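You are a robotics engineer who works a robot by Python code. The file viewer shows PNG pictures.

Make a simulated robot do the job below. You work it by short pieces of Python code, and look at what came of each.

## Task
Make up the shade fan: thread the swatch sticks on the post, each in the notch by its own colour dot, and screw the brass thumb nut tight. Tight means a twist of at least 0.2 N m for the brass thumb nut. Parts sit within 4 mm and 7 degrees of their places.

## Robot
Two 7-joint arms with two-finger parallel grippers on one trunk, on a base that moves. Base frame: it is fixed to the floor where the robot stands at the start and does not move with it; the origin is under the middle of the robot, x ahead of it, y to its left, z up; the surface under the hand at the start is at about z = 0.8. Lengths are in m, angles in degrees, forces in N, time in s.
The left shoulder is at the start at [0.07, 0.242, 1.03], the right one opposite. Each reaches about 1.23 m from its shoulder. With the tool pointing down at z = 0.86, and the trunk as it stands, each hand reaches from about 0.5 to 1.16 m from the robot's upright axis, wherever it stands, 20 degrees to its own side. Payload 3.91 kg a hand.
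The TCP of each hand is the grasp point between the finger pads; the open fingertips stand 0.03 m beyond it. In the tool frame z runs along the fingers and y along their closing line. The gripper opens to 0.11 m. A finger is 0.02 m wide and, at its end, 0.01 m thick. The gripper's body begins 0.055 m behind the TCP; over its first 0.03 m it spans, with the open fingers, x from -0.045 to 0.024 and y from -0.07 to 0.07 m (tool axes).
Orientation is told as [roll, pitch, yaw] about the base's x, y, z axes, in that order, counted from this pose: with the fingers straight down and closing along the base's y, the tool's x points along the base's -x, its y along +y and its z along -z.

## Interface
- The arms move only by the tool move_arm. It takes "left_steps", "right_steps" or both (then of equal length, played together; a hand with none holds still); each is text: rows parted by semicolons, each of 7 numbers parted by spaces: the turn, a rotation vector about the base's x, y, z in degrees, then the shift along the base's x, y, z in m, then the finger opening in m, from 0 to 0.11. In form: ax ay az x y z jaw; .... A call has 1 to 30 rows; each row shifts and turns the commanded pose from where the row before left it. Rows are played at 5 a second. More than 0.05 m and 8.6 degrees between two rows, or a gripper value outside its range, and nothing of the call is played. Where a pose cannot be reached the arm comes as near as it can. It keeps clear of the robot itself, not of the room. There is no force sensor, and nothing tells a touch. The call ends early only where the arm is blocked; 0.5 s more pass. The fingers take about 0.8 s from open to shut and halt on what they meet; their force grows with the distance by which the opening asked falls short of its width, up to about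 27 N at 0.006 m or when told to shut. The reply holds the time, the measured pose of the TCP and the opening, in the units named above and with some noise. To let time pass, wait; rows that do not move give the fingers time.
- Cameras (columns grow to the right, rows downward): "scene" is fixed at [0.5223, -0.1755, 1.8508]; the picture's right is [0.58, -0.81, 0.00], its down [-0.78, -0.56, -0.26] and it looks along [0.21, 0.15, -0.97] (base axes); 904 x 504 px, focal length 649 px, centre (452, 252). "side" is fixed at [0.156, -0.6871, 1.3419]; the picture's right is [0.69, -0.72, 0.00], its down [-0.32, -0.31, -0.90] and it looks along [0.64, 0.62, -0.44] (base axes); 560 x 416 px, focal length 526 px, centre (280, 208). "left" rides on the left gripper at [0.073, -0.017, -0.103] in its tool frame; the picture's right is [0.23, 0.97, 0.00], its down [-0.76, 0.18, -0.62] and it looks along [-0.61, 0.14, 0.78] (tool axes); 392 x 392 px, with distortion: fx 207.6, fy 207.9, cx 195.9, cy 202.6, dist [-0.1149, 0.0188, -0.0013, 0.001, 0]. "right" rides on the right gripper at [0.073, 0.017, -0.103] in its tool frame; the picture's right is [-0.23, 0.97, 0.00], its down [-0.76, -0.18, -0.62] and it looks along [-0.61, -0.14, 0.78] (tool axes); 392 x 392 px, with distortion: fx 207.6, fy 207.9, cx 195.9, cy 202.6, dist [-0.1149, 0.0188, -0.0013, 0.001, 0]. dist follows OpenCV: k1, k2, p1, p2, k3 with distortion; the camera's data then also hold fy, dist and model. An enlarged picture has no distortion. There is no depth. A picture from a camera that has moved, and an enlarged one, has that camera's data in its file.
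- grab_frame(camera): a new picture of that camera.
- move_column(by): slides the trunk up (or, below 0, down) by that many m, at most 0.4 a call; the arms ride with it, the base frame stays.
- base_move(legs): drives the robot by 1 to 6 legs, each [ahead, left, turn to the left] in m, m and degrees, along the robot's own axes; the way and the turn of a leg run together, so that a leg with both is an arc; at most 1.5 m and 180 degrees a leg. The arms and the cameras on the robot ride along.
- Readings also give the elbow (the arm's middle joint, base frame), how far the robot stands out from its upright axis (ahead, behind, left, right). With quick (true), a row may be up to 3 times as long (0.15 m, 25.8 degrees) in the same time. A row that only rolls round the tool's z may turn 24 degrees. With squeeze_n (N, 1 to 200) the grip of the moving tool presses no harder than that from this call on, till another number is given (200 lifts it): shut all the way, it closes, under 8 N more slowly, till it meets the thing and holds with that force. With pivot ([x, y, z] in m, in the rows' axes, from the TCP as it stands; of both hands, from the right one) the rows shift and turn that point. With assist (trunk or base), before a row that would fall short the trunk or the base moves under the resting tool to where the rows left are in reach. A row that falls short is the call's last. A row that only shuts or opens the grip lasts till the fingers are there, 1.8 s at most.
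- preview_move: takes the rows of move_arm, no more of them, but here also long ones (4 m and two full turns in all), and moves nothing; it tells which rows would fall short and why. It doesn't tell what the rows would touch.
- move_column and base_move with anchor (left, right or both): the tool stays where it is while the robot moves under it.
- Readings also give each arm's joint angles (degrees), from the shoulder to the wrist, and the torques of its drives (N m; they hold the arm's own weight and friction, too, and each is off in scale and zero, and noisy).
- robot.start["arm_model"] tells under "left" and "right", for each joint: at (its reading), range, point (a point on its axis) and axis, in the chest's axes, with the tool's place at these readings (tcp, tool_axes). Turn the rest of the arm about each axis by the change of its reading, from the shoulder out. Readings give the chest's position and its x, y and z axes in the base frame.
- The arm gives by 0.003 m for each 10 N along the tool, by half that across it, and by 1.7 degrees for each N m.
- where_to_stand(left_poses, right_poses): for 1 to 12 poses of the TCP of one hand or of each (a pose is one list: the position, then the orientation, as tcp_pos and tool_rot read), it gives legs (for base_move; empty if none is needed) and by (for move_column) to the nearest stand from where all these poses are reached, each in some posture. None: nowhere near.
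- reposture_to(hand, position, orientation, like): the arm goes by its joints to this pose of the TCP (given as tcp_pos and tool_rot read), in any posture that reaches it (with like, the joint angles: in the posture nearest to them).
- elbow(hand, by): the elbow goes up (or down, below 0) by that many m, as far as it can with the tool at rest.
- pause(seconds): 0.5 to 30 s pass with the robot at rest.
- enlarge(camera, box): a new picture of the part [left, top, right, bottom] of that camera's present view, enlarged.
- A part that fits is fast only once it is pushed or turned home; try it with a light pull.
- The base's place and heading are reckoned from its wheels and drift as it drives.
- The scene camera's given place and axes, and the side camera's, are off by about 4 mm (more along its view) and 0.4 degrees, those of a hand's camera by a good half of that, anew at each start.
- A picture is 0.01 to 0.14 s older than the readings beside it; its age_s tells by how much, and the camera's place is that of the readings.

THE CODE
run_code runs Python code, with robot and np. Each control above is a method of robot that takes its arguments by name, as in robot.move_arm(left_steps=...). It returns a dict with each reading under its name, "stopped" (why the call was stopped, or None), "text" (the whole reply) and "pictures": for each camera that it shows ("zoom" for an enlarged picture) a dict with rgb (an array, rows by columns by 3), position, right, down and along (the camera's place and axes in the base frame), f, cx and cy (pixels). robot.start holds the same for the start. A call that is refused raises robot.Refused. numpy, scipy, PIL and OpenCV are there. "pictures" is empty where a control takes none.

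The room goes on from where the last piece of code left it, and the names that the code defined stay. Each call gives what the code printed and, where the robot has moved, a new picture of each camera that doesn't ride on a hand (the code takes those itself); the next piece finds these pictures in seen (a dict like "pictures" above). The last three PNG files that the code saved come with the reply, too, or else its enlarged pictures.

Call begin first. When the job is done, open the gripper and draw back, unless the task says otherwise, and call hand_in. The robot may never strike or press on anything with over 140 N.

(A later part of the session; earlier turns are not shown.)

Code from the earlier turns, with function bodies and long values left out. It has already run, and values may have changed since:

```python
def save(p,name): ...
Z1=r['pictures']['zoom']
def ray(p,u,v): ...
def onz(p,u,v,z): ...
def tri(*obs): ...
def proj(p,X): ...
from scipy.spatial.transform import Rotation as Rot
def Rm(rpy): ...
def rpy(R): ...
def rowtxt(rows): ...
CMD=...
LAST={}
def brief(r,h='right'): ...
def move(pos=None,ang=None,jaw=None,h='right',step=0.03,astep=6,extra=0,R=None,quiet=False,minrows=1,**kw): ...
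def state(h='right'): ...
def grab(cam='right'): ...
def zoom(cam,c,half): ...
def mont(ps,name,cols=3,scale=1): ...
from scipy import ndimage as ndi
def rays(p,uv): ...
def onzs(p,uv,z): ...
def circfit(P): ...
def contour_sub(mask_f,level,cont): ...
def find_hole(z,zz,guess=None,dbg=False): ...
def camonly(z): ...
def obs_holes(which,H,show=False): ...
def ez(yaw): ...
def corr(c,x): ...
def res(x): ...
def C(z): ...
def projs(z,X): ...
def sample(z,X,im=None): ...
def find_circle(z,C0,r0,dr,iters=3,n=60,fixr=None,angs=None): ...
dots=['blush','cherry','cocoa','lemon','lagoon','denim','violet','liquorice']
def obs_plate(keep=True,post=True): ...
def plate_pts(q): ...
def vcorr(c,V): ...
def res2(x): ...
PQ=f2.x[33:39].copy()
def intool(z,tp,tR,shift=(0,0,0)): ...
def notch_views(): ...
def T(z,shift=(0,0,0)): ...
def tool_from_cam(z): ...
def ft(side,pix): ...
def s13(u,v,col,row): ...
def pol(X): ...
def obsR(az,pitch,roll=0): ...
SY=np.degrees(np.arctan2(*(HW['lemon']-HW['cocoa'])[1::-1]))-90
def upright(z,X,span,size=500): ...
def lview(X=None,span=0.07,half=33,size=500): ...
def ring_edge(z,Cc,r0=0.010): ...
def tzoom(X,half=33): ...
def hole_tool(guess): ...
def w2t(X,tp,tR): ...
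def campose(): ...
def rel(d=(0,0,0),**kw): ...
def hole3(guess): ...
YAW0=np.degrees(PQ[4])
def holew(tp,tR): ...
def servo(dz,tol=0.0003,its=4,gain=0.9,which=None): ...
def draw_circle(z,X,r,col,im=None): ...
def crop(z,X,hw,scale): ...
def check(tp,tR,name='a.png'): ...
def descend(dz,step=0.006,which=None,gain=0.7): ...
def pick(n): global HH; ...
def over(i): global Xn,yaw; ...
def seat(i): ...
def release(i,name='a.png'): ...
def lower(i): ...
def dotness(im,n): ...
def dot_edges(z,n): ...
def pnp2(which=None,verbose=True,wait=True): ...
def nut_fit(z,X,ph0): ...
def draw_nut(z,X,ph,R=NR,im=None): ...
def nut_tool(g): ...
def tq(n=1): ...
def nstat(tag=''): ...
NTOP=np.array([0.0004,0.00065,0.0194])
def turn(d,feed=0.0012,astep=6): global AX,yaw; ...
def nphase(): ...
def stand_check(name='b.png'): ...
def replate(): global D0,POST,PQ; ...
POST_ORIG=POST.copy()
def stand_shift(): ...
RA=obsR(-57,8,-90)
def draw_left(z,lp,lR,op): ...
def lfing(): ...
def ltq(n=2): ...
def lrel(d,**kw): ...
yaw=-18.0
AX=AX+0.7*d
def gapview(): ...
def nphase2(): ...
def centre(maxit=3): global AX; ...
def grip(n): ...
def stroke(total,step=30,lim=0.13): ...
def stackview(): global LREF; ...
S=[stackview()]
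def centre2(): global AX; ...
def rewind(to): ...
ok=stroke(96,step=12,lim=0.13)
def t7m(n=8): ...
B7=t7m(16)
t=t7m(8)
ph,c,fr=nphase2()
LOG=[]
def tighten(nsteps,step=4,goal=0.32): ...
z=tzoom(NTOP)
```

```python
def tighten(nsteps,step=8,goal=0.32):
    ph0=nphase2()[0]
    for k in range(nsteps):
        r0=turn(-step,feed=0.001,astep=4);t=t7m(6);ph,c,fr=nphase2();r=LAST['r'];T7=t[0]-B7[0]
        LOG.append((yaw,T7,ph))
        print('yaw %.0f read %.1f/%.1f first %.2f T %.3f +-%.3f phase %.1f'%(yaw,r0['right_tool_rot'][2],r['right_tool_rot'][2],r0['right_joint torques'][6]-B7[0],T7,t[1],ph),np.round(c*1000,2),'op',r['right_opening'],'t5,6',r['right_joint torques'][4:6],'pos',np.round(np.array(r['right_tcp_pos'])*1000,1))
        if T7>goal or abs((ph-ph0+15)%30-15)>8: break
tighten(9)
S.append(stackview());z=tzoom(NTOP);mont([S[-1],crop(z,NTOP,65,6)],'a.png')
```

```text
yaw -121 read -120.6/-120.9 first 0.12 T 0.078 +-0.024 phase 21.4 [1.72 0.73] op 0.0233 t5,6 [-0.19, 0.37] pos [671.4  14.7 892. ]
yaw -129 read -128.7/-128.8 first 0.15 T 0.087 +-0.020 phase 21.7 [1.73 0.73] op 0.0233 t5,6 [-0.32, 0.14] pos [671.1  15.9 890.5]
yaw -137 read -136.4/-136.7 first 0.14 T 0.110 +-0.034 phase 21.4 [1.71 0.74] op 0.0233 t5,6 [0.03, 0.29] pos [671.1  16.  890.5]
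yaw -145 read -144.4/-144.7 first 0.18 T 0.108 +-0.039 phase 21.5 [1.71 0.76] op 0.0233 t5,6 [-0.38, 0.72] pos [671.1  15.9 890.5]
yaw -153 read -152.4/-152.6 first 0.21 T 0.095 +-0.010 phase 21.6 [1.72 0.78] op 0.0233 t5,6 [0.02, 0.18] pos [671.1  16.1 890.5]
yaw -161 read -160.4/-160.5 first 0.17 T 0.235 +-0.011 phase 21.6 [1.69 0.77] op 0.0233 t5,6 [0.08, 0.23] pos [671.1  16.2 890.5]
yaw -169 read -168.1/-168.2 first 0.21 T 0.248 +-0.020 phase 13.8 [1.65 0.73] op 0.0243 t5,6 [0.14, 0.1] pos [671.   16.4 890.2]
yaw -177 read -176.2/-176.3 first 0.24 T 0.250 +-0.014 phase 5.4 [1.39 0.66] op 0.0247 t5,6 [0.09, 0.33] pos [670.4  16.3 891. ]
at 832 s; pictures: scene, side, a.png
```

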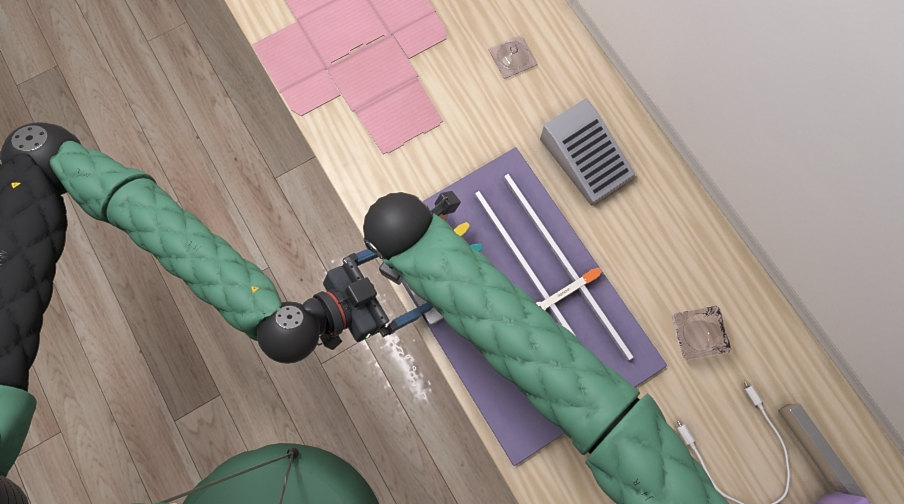

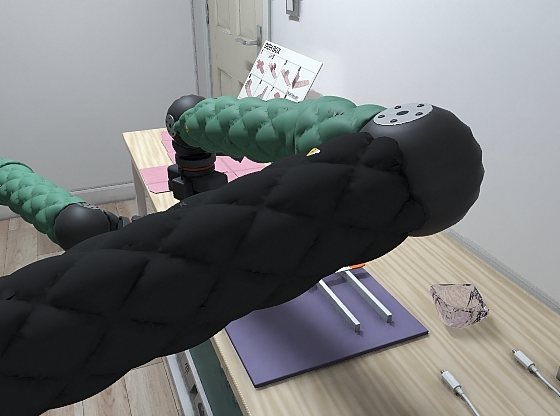

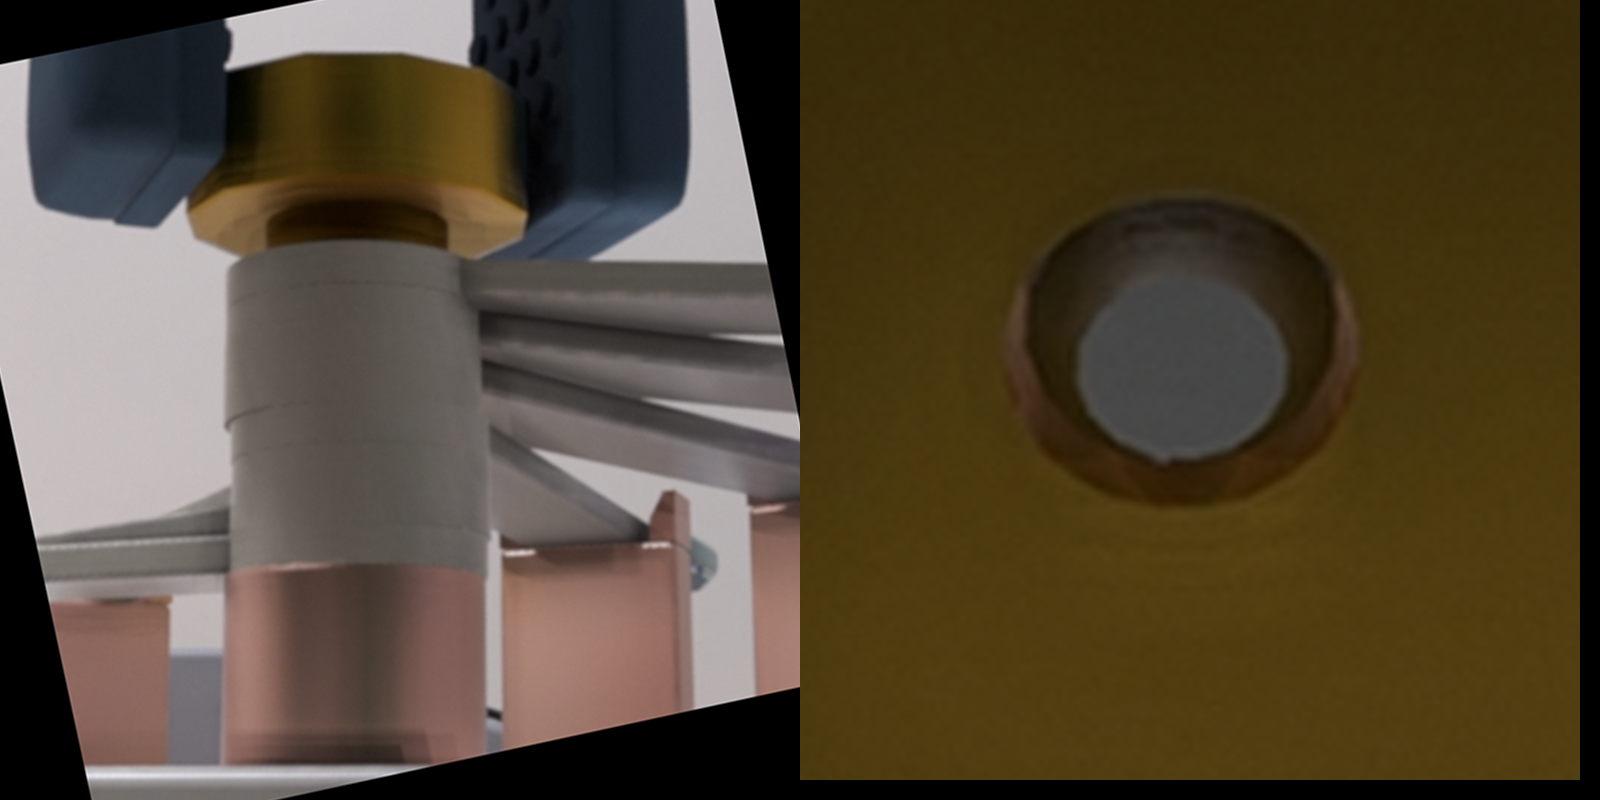

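```python
move(jaw=0.038,extra=3,quiet=True);turn(28,feed=0);turn(-12,feed=0);AX[2]-=0.0008;turn(0);centre2()
B7b=t7m(20);ph,c,fr=nphase2();print('zero',B7b,'yaw',yaw,LAST['r']['right_tool_rot'],'phase',ph)
grip(200);t=t7m(6);ph,c,fr=nphase2();print('shut',t,ph,c,LAST['r']['right_opening'],LAST['r']['right_tool_rot'])
for k in range(6):
    r0=turn(-1.5,feed=0);t=t7m(10);ph,c,fr=nphase2();r=LAST['r']
    print('yaw %.1f read %.1f first %.2f T %.3f +-%.3f phase %.1f nut angle %.1f'%(yaw,r['right_tool_rot'][2],r0['right_joint torques'][6]-B7b[0],t[0]-B7b[0],t[1],ph,(r['right_tool_rot'][2]-ph)%30),'op',r['right_opening'])
S.append(stackview());mont([S[-1],tzoom(NTOP)],'a.png')
```

```text
nut [ 0.58 -0.57 20.5 ] R 13.08 phase 21.1 inl 0.76 n 180 by size [ 1.01 -0.48 19.75]
nut [-0.    0.44 20.5 ] R 13.22 phase 21.2 inl 0.76 n 180 by size [ 1.16  0.67 18.52]
zero (np.float64(-0.008499999999999997), np.float64(0.011901155406093981)) yaw -161.0 [-0.3, -0.4, -160.7] phase 21.199192455845314
shut (np.float64(0.011666666666666665), np.float64(0.025757055847396963)) 21.164993881472117 [0.0006 0.0006] 0.0234 [-0.2, -0.2, -160.9]
yaw -162.5 read -161.9 first 0.42 T 0.399 +-0.031 phase 20.4 nut angle 27.7 op 0.0235
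yaw -164.0 read -163.4 first 0.22 T 0.355 +-0.020 phase 19.2 nut angle 27.4 op 0.0236
yaw -165.5 read -164.9 first 0.23 T 0.354 +-0.024 phase 17.6 nut angle 27.5 op 0.0236
yaw -167.0 read -166.3 first 0.14 T 0.308 +-0.022 phase 16.3 nut angle 27.4 op 0.0241
yaw -168.5 read -167.9 first 0.19 T 0.312 +-0.016 phase 14.7 nut angle 27.4 op 0.0244
yaw -170.0 read -169.4 first 0.12 T 0.298 +-0.016 phase 13.3 nut angle 27.3 op 0.0241
at 885 s; pictures: scene, side, a.png
```

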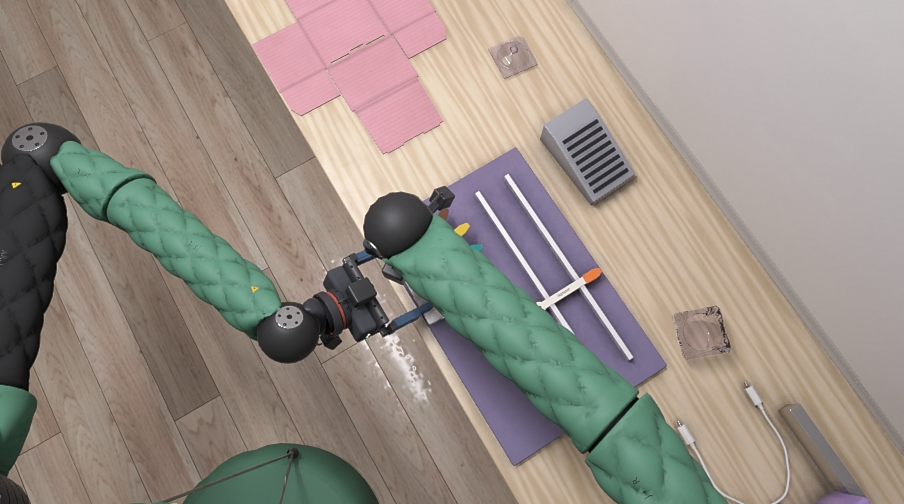

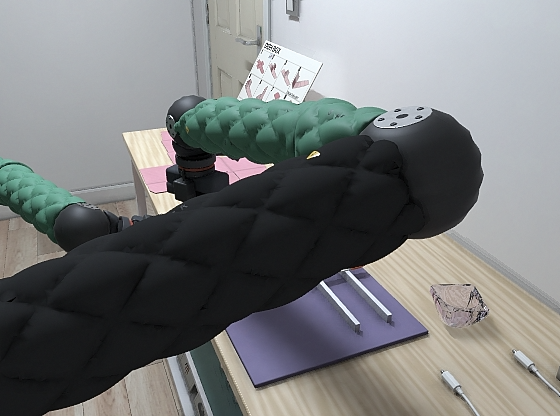

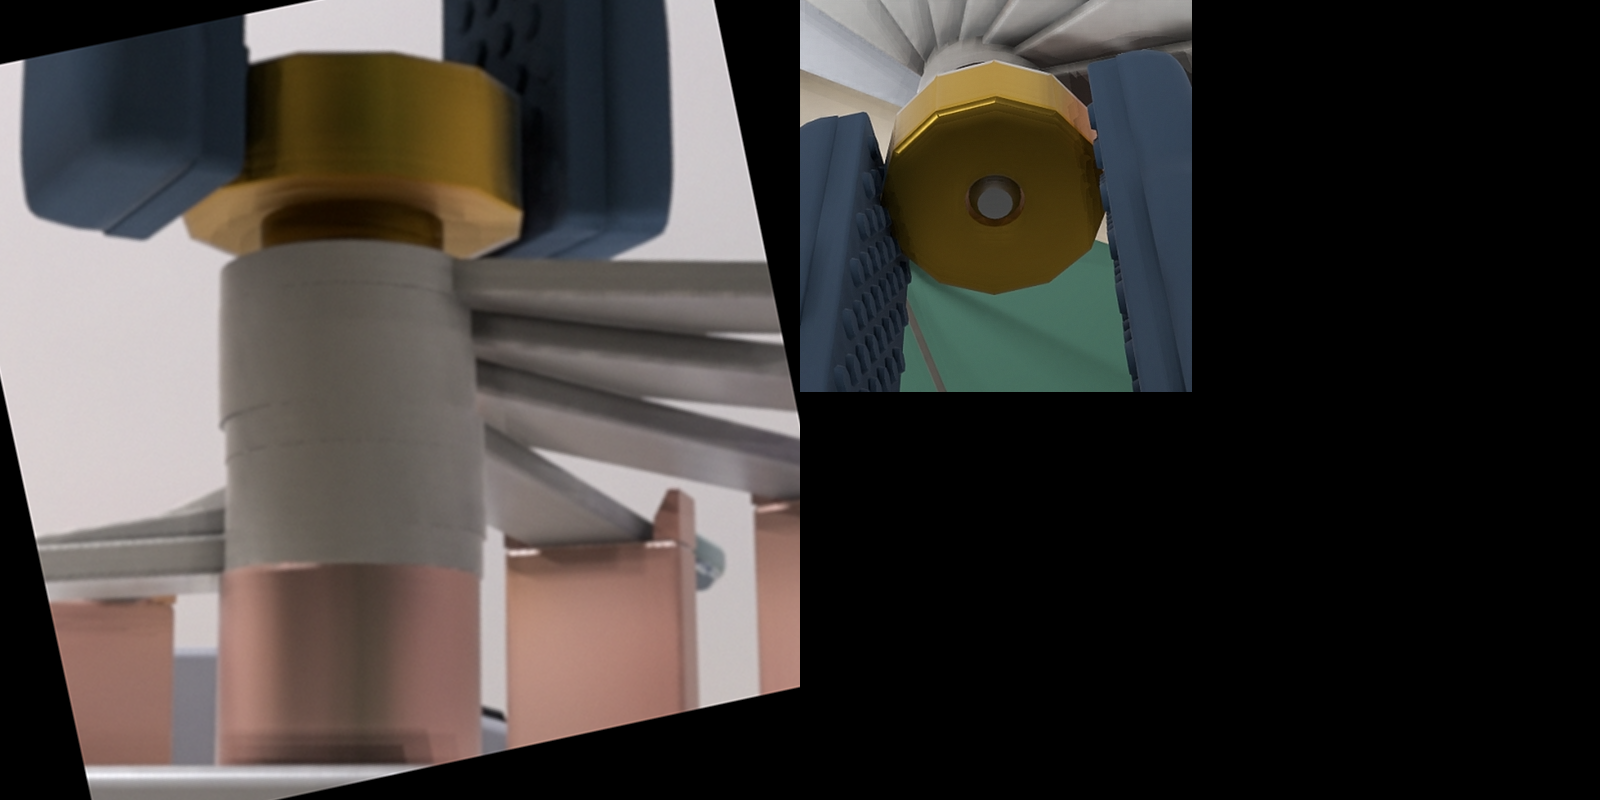

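```python
move(jaw=0.045,extra=3,quiet=True);rel((0,0,0.05),step=0.01,quiet=True)
move(ang=(0,0,-95),quiet=True);move((0.76,-0.04,0.99),(0,0,-23),jaw=0.11,quiet=True)
lrel((0,0,0.012),step=0.003,quiet=True);lrel(np.array([0,0,0.035])-0.015*ez(SY),step=0.01)
move((0.80,-0.22,1.05),(0,0,-23));state()
stand_shift()
```

```text
t 896.7 stop None pos [0.6299 0.0323 0.8852] rot [0.0, -64.9, -22.9] open 0.1045 q [74.7, 44.7, -82.4, 140.7, 17.8, -76.5, 76.1] | cmd [0.6332 0.0296 0.8834] [  0.   -65.   -22.92]
t 899.3 stop None pos [ 0.8003 -0.2201  1.0519] rot [0.2, 0.2, -22.8] open 0.1102 q [106.1, 43.8, -88.1, 95.9, -77.3, 101.1, -103.6] | cmd [ 0.8  -0.22  1.05] [  0.   0. -23.]
straight edge (mm, + is away from the robot) [ 5.  -2.4 -3.4  nan  4.2  nan  nan]  end edge (+ is to the left) [2.1 0.7 2.2]
at 900 s; pictures: scene, side, b.png
```

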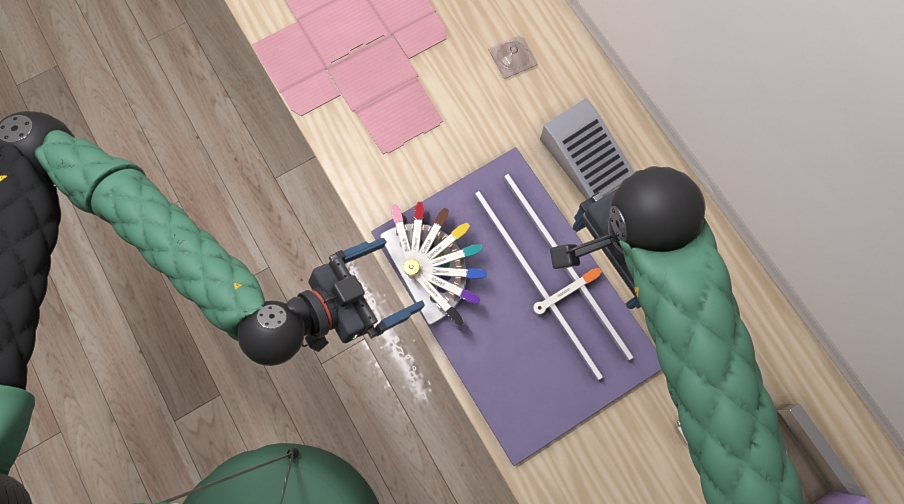

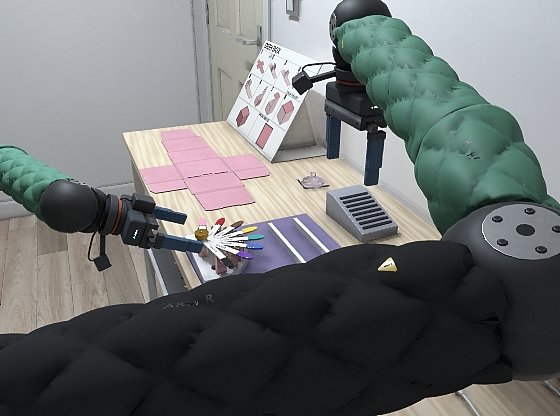

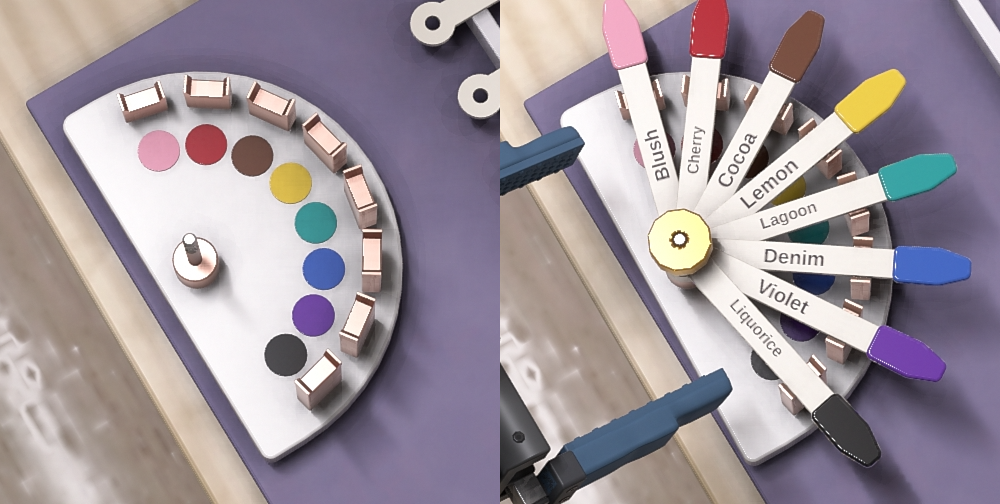

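```python
def edge_off(z_):
    g=np.asarray(z_['rgb']).astype(np.float32)[...,1];p0=np.array([264.,127]);p1=np.array([466.,456]);t=(p1-p0)/np.linalg.norm(p1-p0);nrm=np.array([t[1],-t[0]]);o=[]
    for ss in ((0.015,0.025,0.035),(0.45,0.5,0.55),(0.93,0.95,0.97)):
        v=[]
        for s in ss:
            rr=np.linspace(-20,14,137);P=p0+(p1-p0)*s+rr[:,None]*nrm;pr=ndi.gaussian_filter1d(ndi.map_coordinates(g,[P[:,1],P[:,0]],order=1),3)
            v.append(rr[np.argmax(np.gradient(pr))])
        o.append(np.median(v))
    return np.array(o)*1000*1.01/Z1['f']
E0=edge_off(Z1)
def stand_now():
    zz=robot.enlarge(camera='scene',box=[365,205,495,335])['pictures']['zoom'];return edge_off(zz)-E0,zz
print(stand_now()[0])
r=LAST['r'];offL=CMD['left'][0]-np.array(r['left_tcp_pos']);print(offL)
base=POST_ORIG-0.058*ez(SY);base[2]=0.8365
move(base+offL+[0,0,0.025],h='left',step=0.01,quiet=True);move(base+offL+[0,0,0.006],h='left',step=0.005);L0=ltq(2)
dz=0.8365-LAST['r']['left_tcp_pos'][2];lrel((0,0,dz),step=0.003);print(ltq(2)-L0,LAST['r']['left_tcp_pos'])
e_,zz=stand_now();print(e_)
mont([zz['rgb'][:,150:700]]+lfing(),'a.png')
```

```text
[ 4.5132 -3.41   -6.4188]
[ 0.0032 -0.0015 -0.0021]
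t 902.7 stop None pos [0.6196 0.0362 0.8417] rot [0.2, -64.9, -23.3] open 0.1045 q [70.2, 45.7, -84.9, 140.9, 11.2, -75.1, 77.1] | cmd [0.6234 0.0348 0.8404] [  0.   -65.   -22.92]
t 904.5 stop None pos [0.6204 0.0363 0.8352] rot [0.2, -64.9, -23.3] open 0.1045 q [69.6, 45.7, -85.1, 140.7, 10.5, -74.8, 77.1] | cmd [0.6234 0.0348 0.8352] [  0.   -65.   -22.92]
[ 0.38   0.085  0.1    0.34  -0.065  0.03   0.01 ] [0.6204, 0.0364, 0.8354]
[-0.2006 -3.41   -6.5191]
at 906 s; pictures: scene, side, a.png
```

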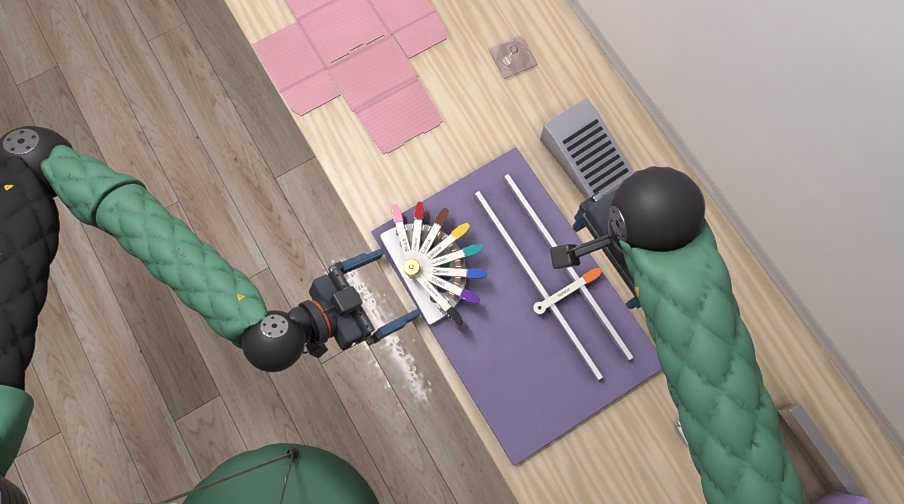

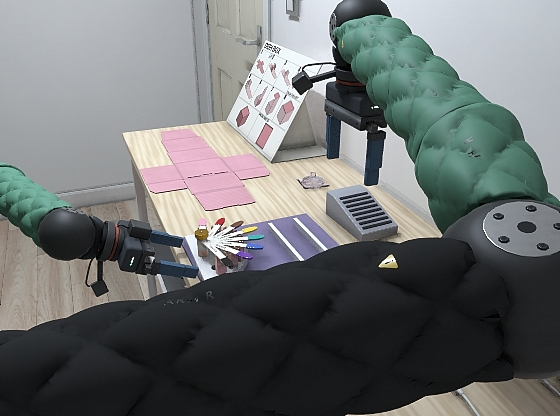

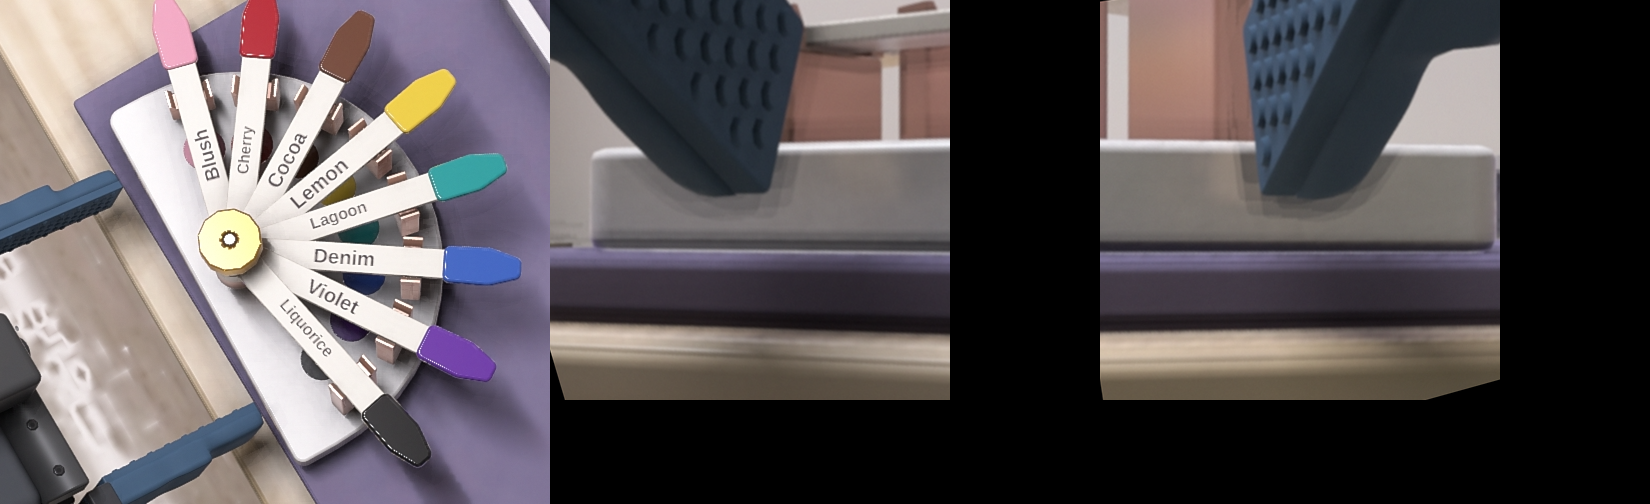

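```python
for k in range(14):
    lrel(0.0015*ez(SY),quiet=True);L=ltq(1);e_,zz=stand_now();print(k,np.round(e_,1),np.round(L-L0,1),LAST['r']['left_tcp_pos'])
    if e_[1]>-0.5 or e_[2]>-0.7 or np.abs(L-L0).max()>12: break
lrel(-0.012*ez(SY),step=0.004,quiet=True);state();e_,zz=stand_now();print(e_)
mont([Z1['rgb'][:,150:700],zz['rgb'][:,150:700]],'a.png')
```

```text
0 [-0.2 -3.4 -6.5] [ 0.4  0.2  0.5  0.5 -0.  -0.1 -0. ] [0.6211, 0.0365, 0.8355]
1 [-0.2 -3.4 -6.5] [-0.1 -0.3  0.1  0.4 -0.1  0.  -0.1] [0.6225, 0.0361, 0.8359]
2 [-0.2 -3.4 -6.5] [ 0.2  0.2  0.4  0.1 -0.1  0.   0. ] [0.6246, 0.0359, 0.8353]
3 [-0.2 -3.4 -6.5] [ 0.5 -0.5  0.3  0.1 -0.   0.   0. ] [0.6265, 0.0342, 0.8366]
4 [-0.2 -3.4 -6.5] [ 0.9  0.2  0.3  0.6 -0.   0.   0. ] [0.6274, 0.0342, 0.8361]
5 [-0.2 -3.5 -6.4] [ 0.  -1.   0.1  0.2  0.   0.1  0. ] [0.6286, 0.0329, 0.8354]
6 [-0.2 -3.4 -6.4] [ 0.1 -0.7  0.6 -1.2 -0.1 -0.1  0. ] [0.6292, 0.0329, 0.8354]
7 [-0.2 -3.3 -6.4] [ 1.3 -0.   0.7 -2.6 -0.3 -0.   0. ] [0.6299, 0.0328, 0.8347]
8 [-0.1 -2.9 -5.7] [ 1.2  0.1  1.1 -3.7 -0.5 -0.3  0.1] [0.6307, 0.0331, 0.8365]
9 [ 0.  -2.3 -4.7] [ 0.6 -0.2  0.4 -3.9 -0.4 -0.4  0. ] [0.6316, 0.0324, 0.8365]
10 [ 0.3 -1.4 -3.1] [-0.4 -0.5 -0.3 -4.4 -0.1 -0.4  0. ] [0.6338, 0.0315, 0.8366]
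11 [ 0.3 -1.3 -2.9] [ 1.  -0.5  0.3 -5.2 -0.3 -0.4 -0. ] [0.6339, 0.0315, 0.8366]
12 [ 1.7  0.7 -0.4] [-0.4 -0.5 -0.5 -5.3 -0.1 -0.3  0. ] [0.6355, 0.0296, 0.8373]
[ 1.705   0.7021 -0.3009]
at 920 s; pictures: scene, side, a.png
```

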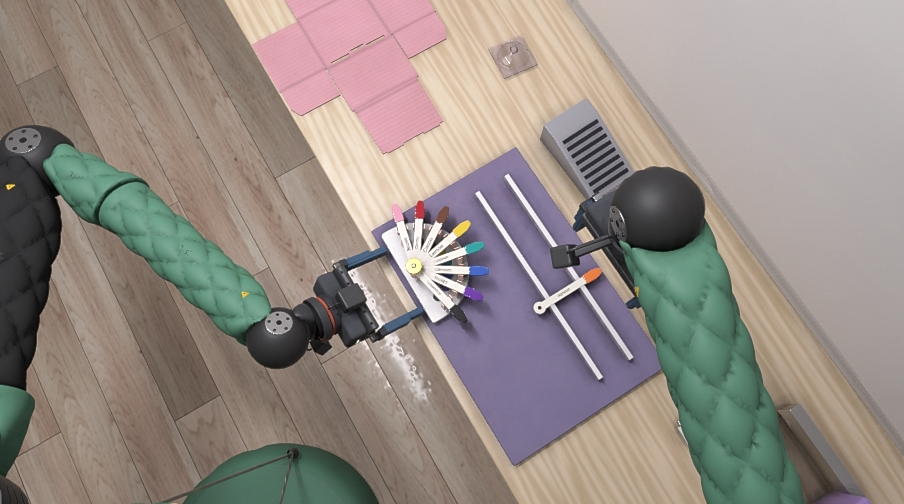

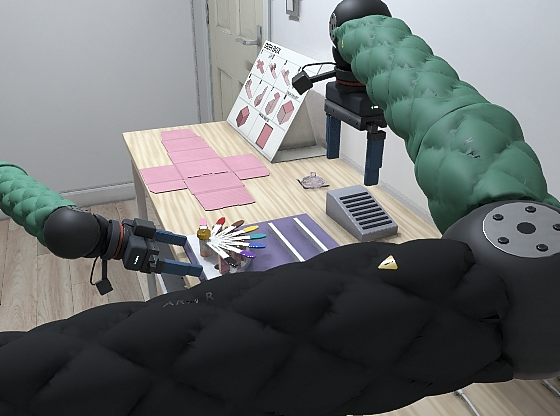

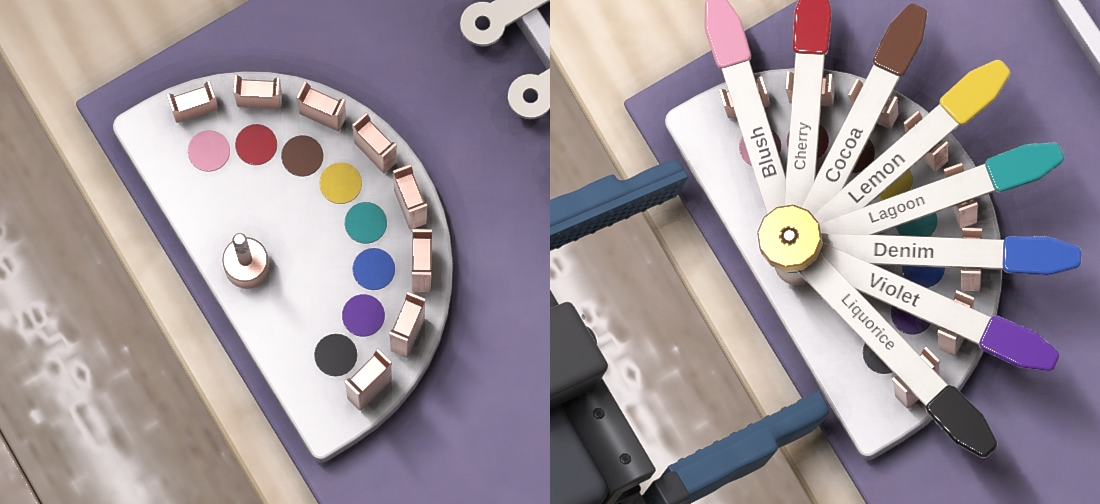

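```python
pl=CMD['left'][0];a1=pl+[0,0,0.05];a2=np.array([0.579,0.125,0.90]);a3=np.array([0.56,0.26,0.98])
rv=Rot.from_matrix(RA@CMD['left'][1].T).as_rotvec(degrees=True)
t=robot.preview_move(left_steps=rowtxt([[0,0,0,*(a1-pl),0.11],[*rv,*(a2-a1),0.11],[0,0,0,*(a3-a2),0.11]]))['text'];print(t)
assert 'every row' in t
move(a1,h='left',step=0.01,quiet=True);move(a2,R=RA,h='left',step=0.012,astep=4,quiet=True);move(a3,h='left',jaw=0.11)
PP=plate_pts(PQ);s=np.array([0.0010,0.0006,0]);POST=PP['post']+s;D0={n:PP[n]+s for n in dots}
move((0.72,-0.006,0.99),(0,0,-23),quiet=True);move((0.72,-0.006,0.95),step=0.015);state()
p=C(grab());ims=[]
for i in range(8):
    X=np.array([*POST[:2],0.838+0.003*i])+0.071*ez(YAW0-22*i-0.7);ims.append(C(zoom('right',proj(p,X),33)))
mont(ims,'a.png',cols=4);mont([C(zoom('right',proj(p,POST+0.04*ez(-23)-[0,0,0.03]),130))],'b.png',scale=2)
```

```text
every row is in reach
t 929.4 stop None pos [0.5574 0.2624 0.9807] rot [-2.3, -81.9, -54.6] open 0.1099 q [3.1, 65.7, 6.1, 141.1, 96.4, -33.5, -14.1] | cmd [0.56 0.26 0.98] [  0. -82. -57.]
t 933.2 stop None pos [ 0.7195 -0.0064  0.9508] rot [-0.2, 0.1, -22.8] open 0.1102 q [101.4, 30.1, -90.9, 105.0, -79.6, 92.0, -82.3] | cmd [ 0.72  -0.006  0.95 ] [  0.   0. -23.]
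at 934 s; pictures: scene, side, a.png, b.png
```

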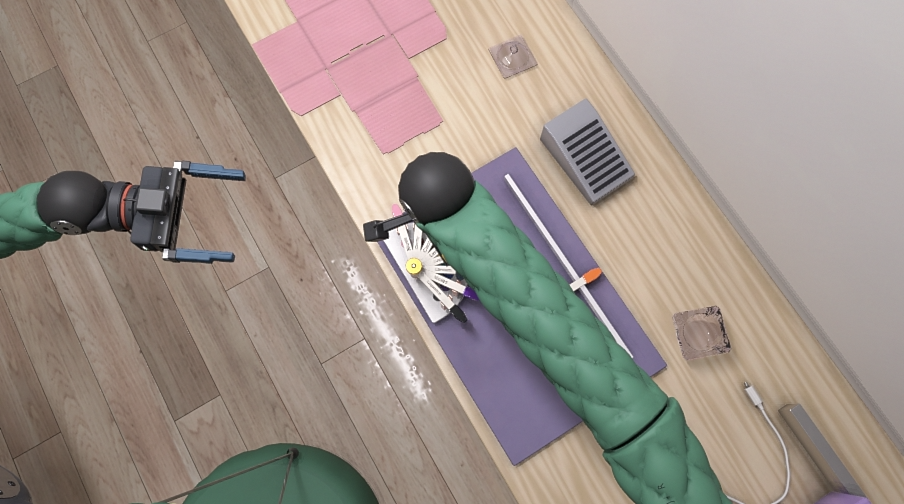

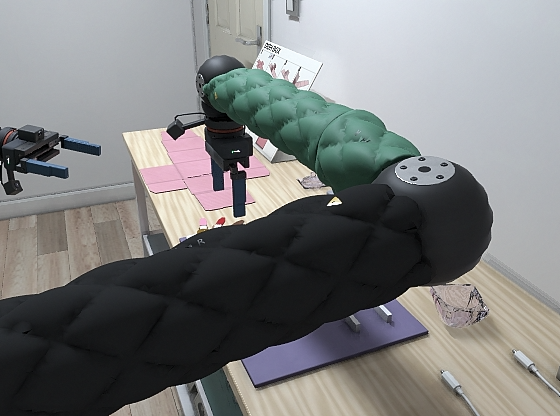

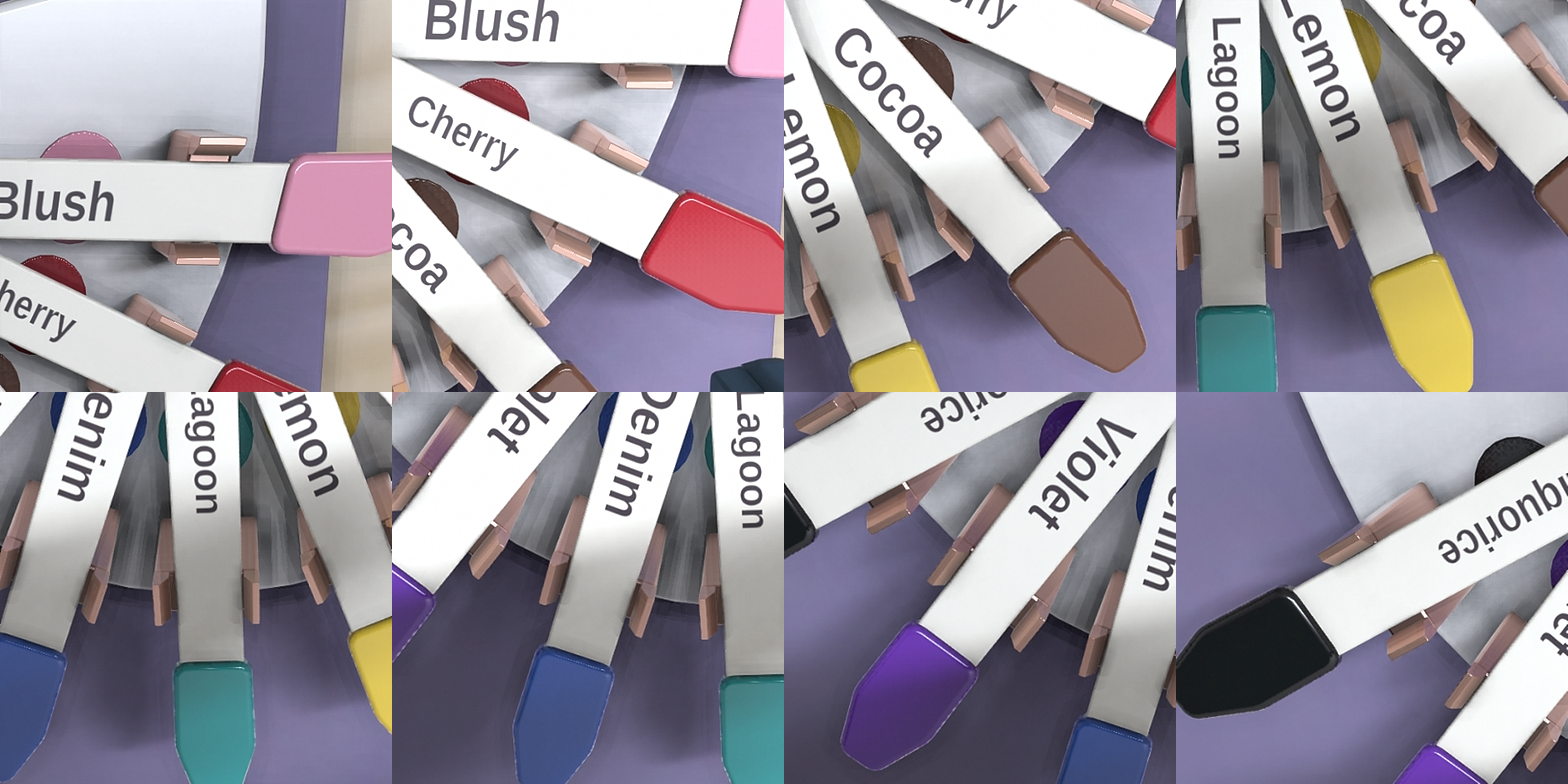

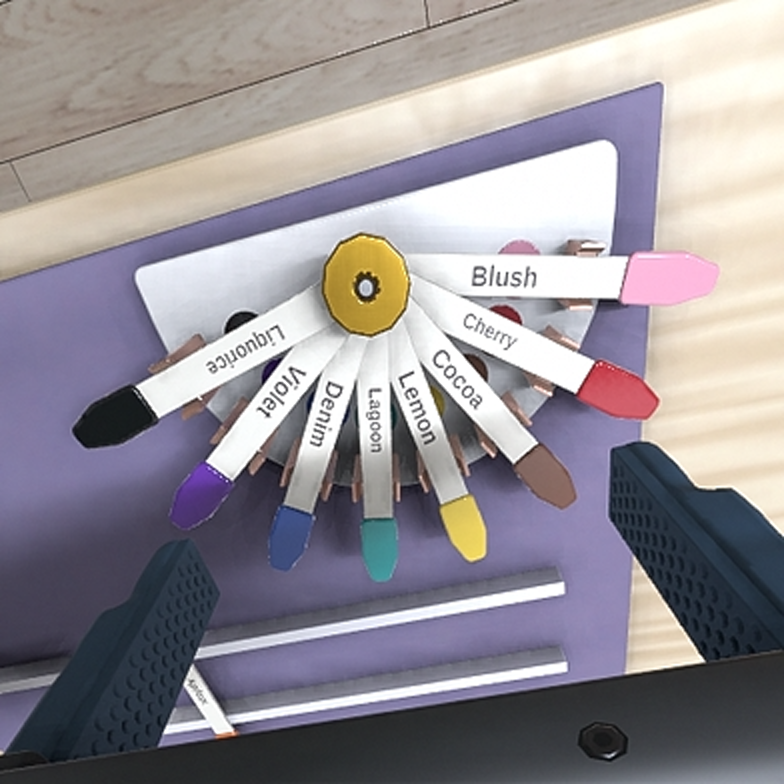

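```python
move((0.72,-0.006,1.05),step=0.02,quiet=True);move((0.78,-0.45,1.15),(0,0,0),jaw=0.11);robot.pause(seconds=2)
a_=robot.enlarge(camera='side',box=[175,195,295,290])['pictures']['zoom'];save(a_,'a.png')
```

```text
t 939.2 stop None pos [ 0.7812 -0.4526  1.1518] rot [-0.2, 0.1, 0.1] open 0.1102 q [115.8, 57.1, -91.9, 88.0, -76.4, 109.9, -147.1] | cmd [ 0.78 -0.45  1.15] [0. 0. 0.]
at 941 s; pictures: scene, side, a.png
```

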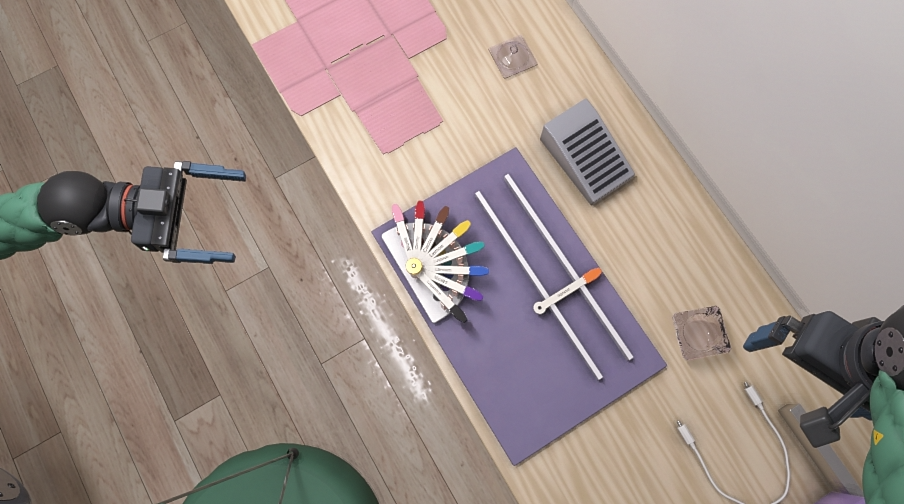

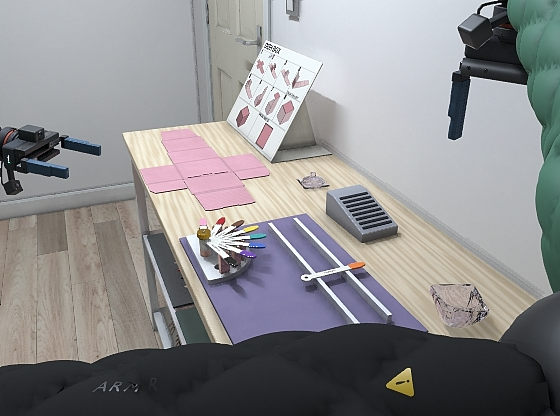

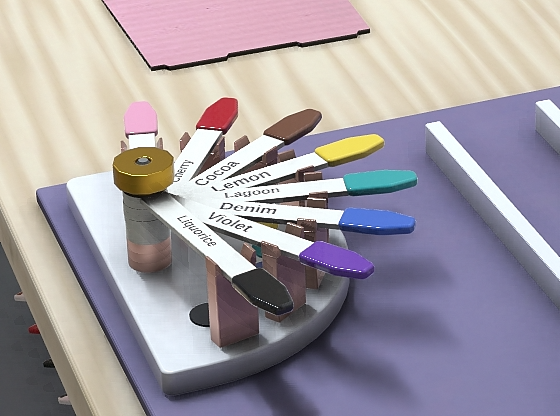

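Request:
hand_in()

```text
Handed in.
```

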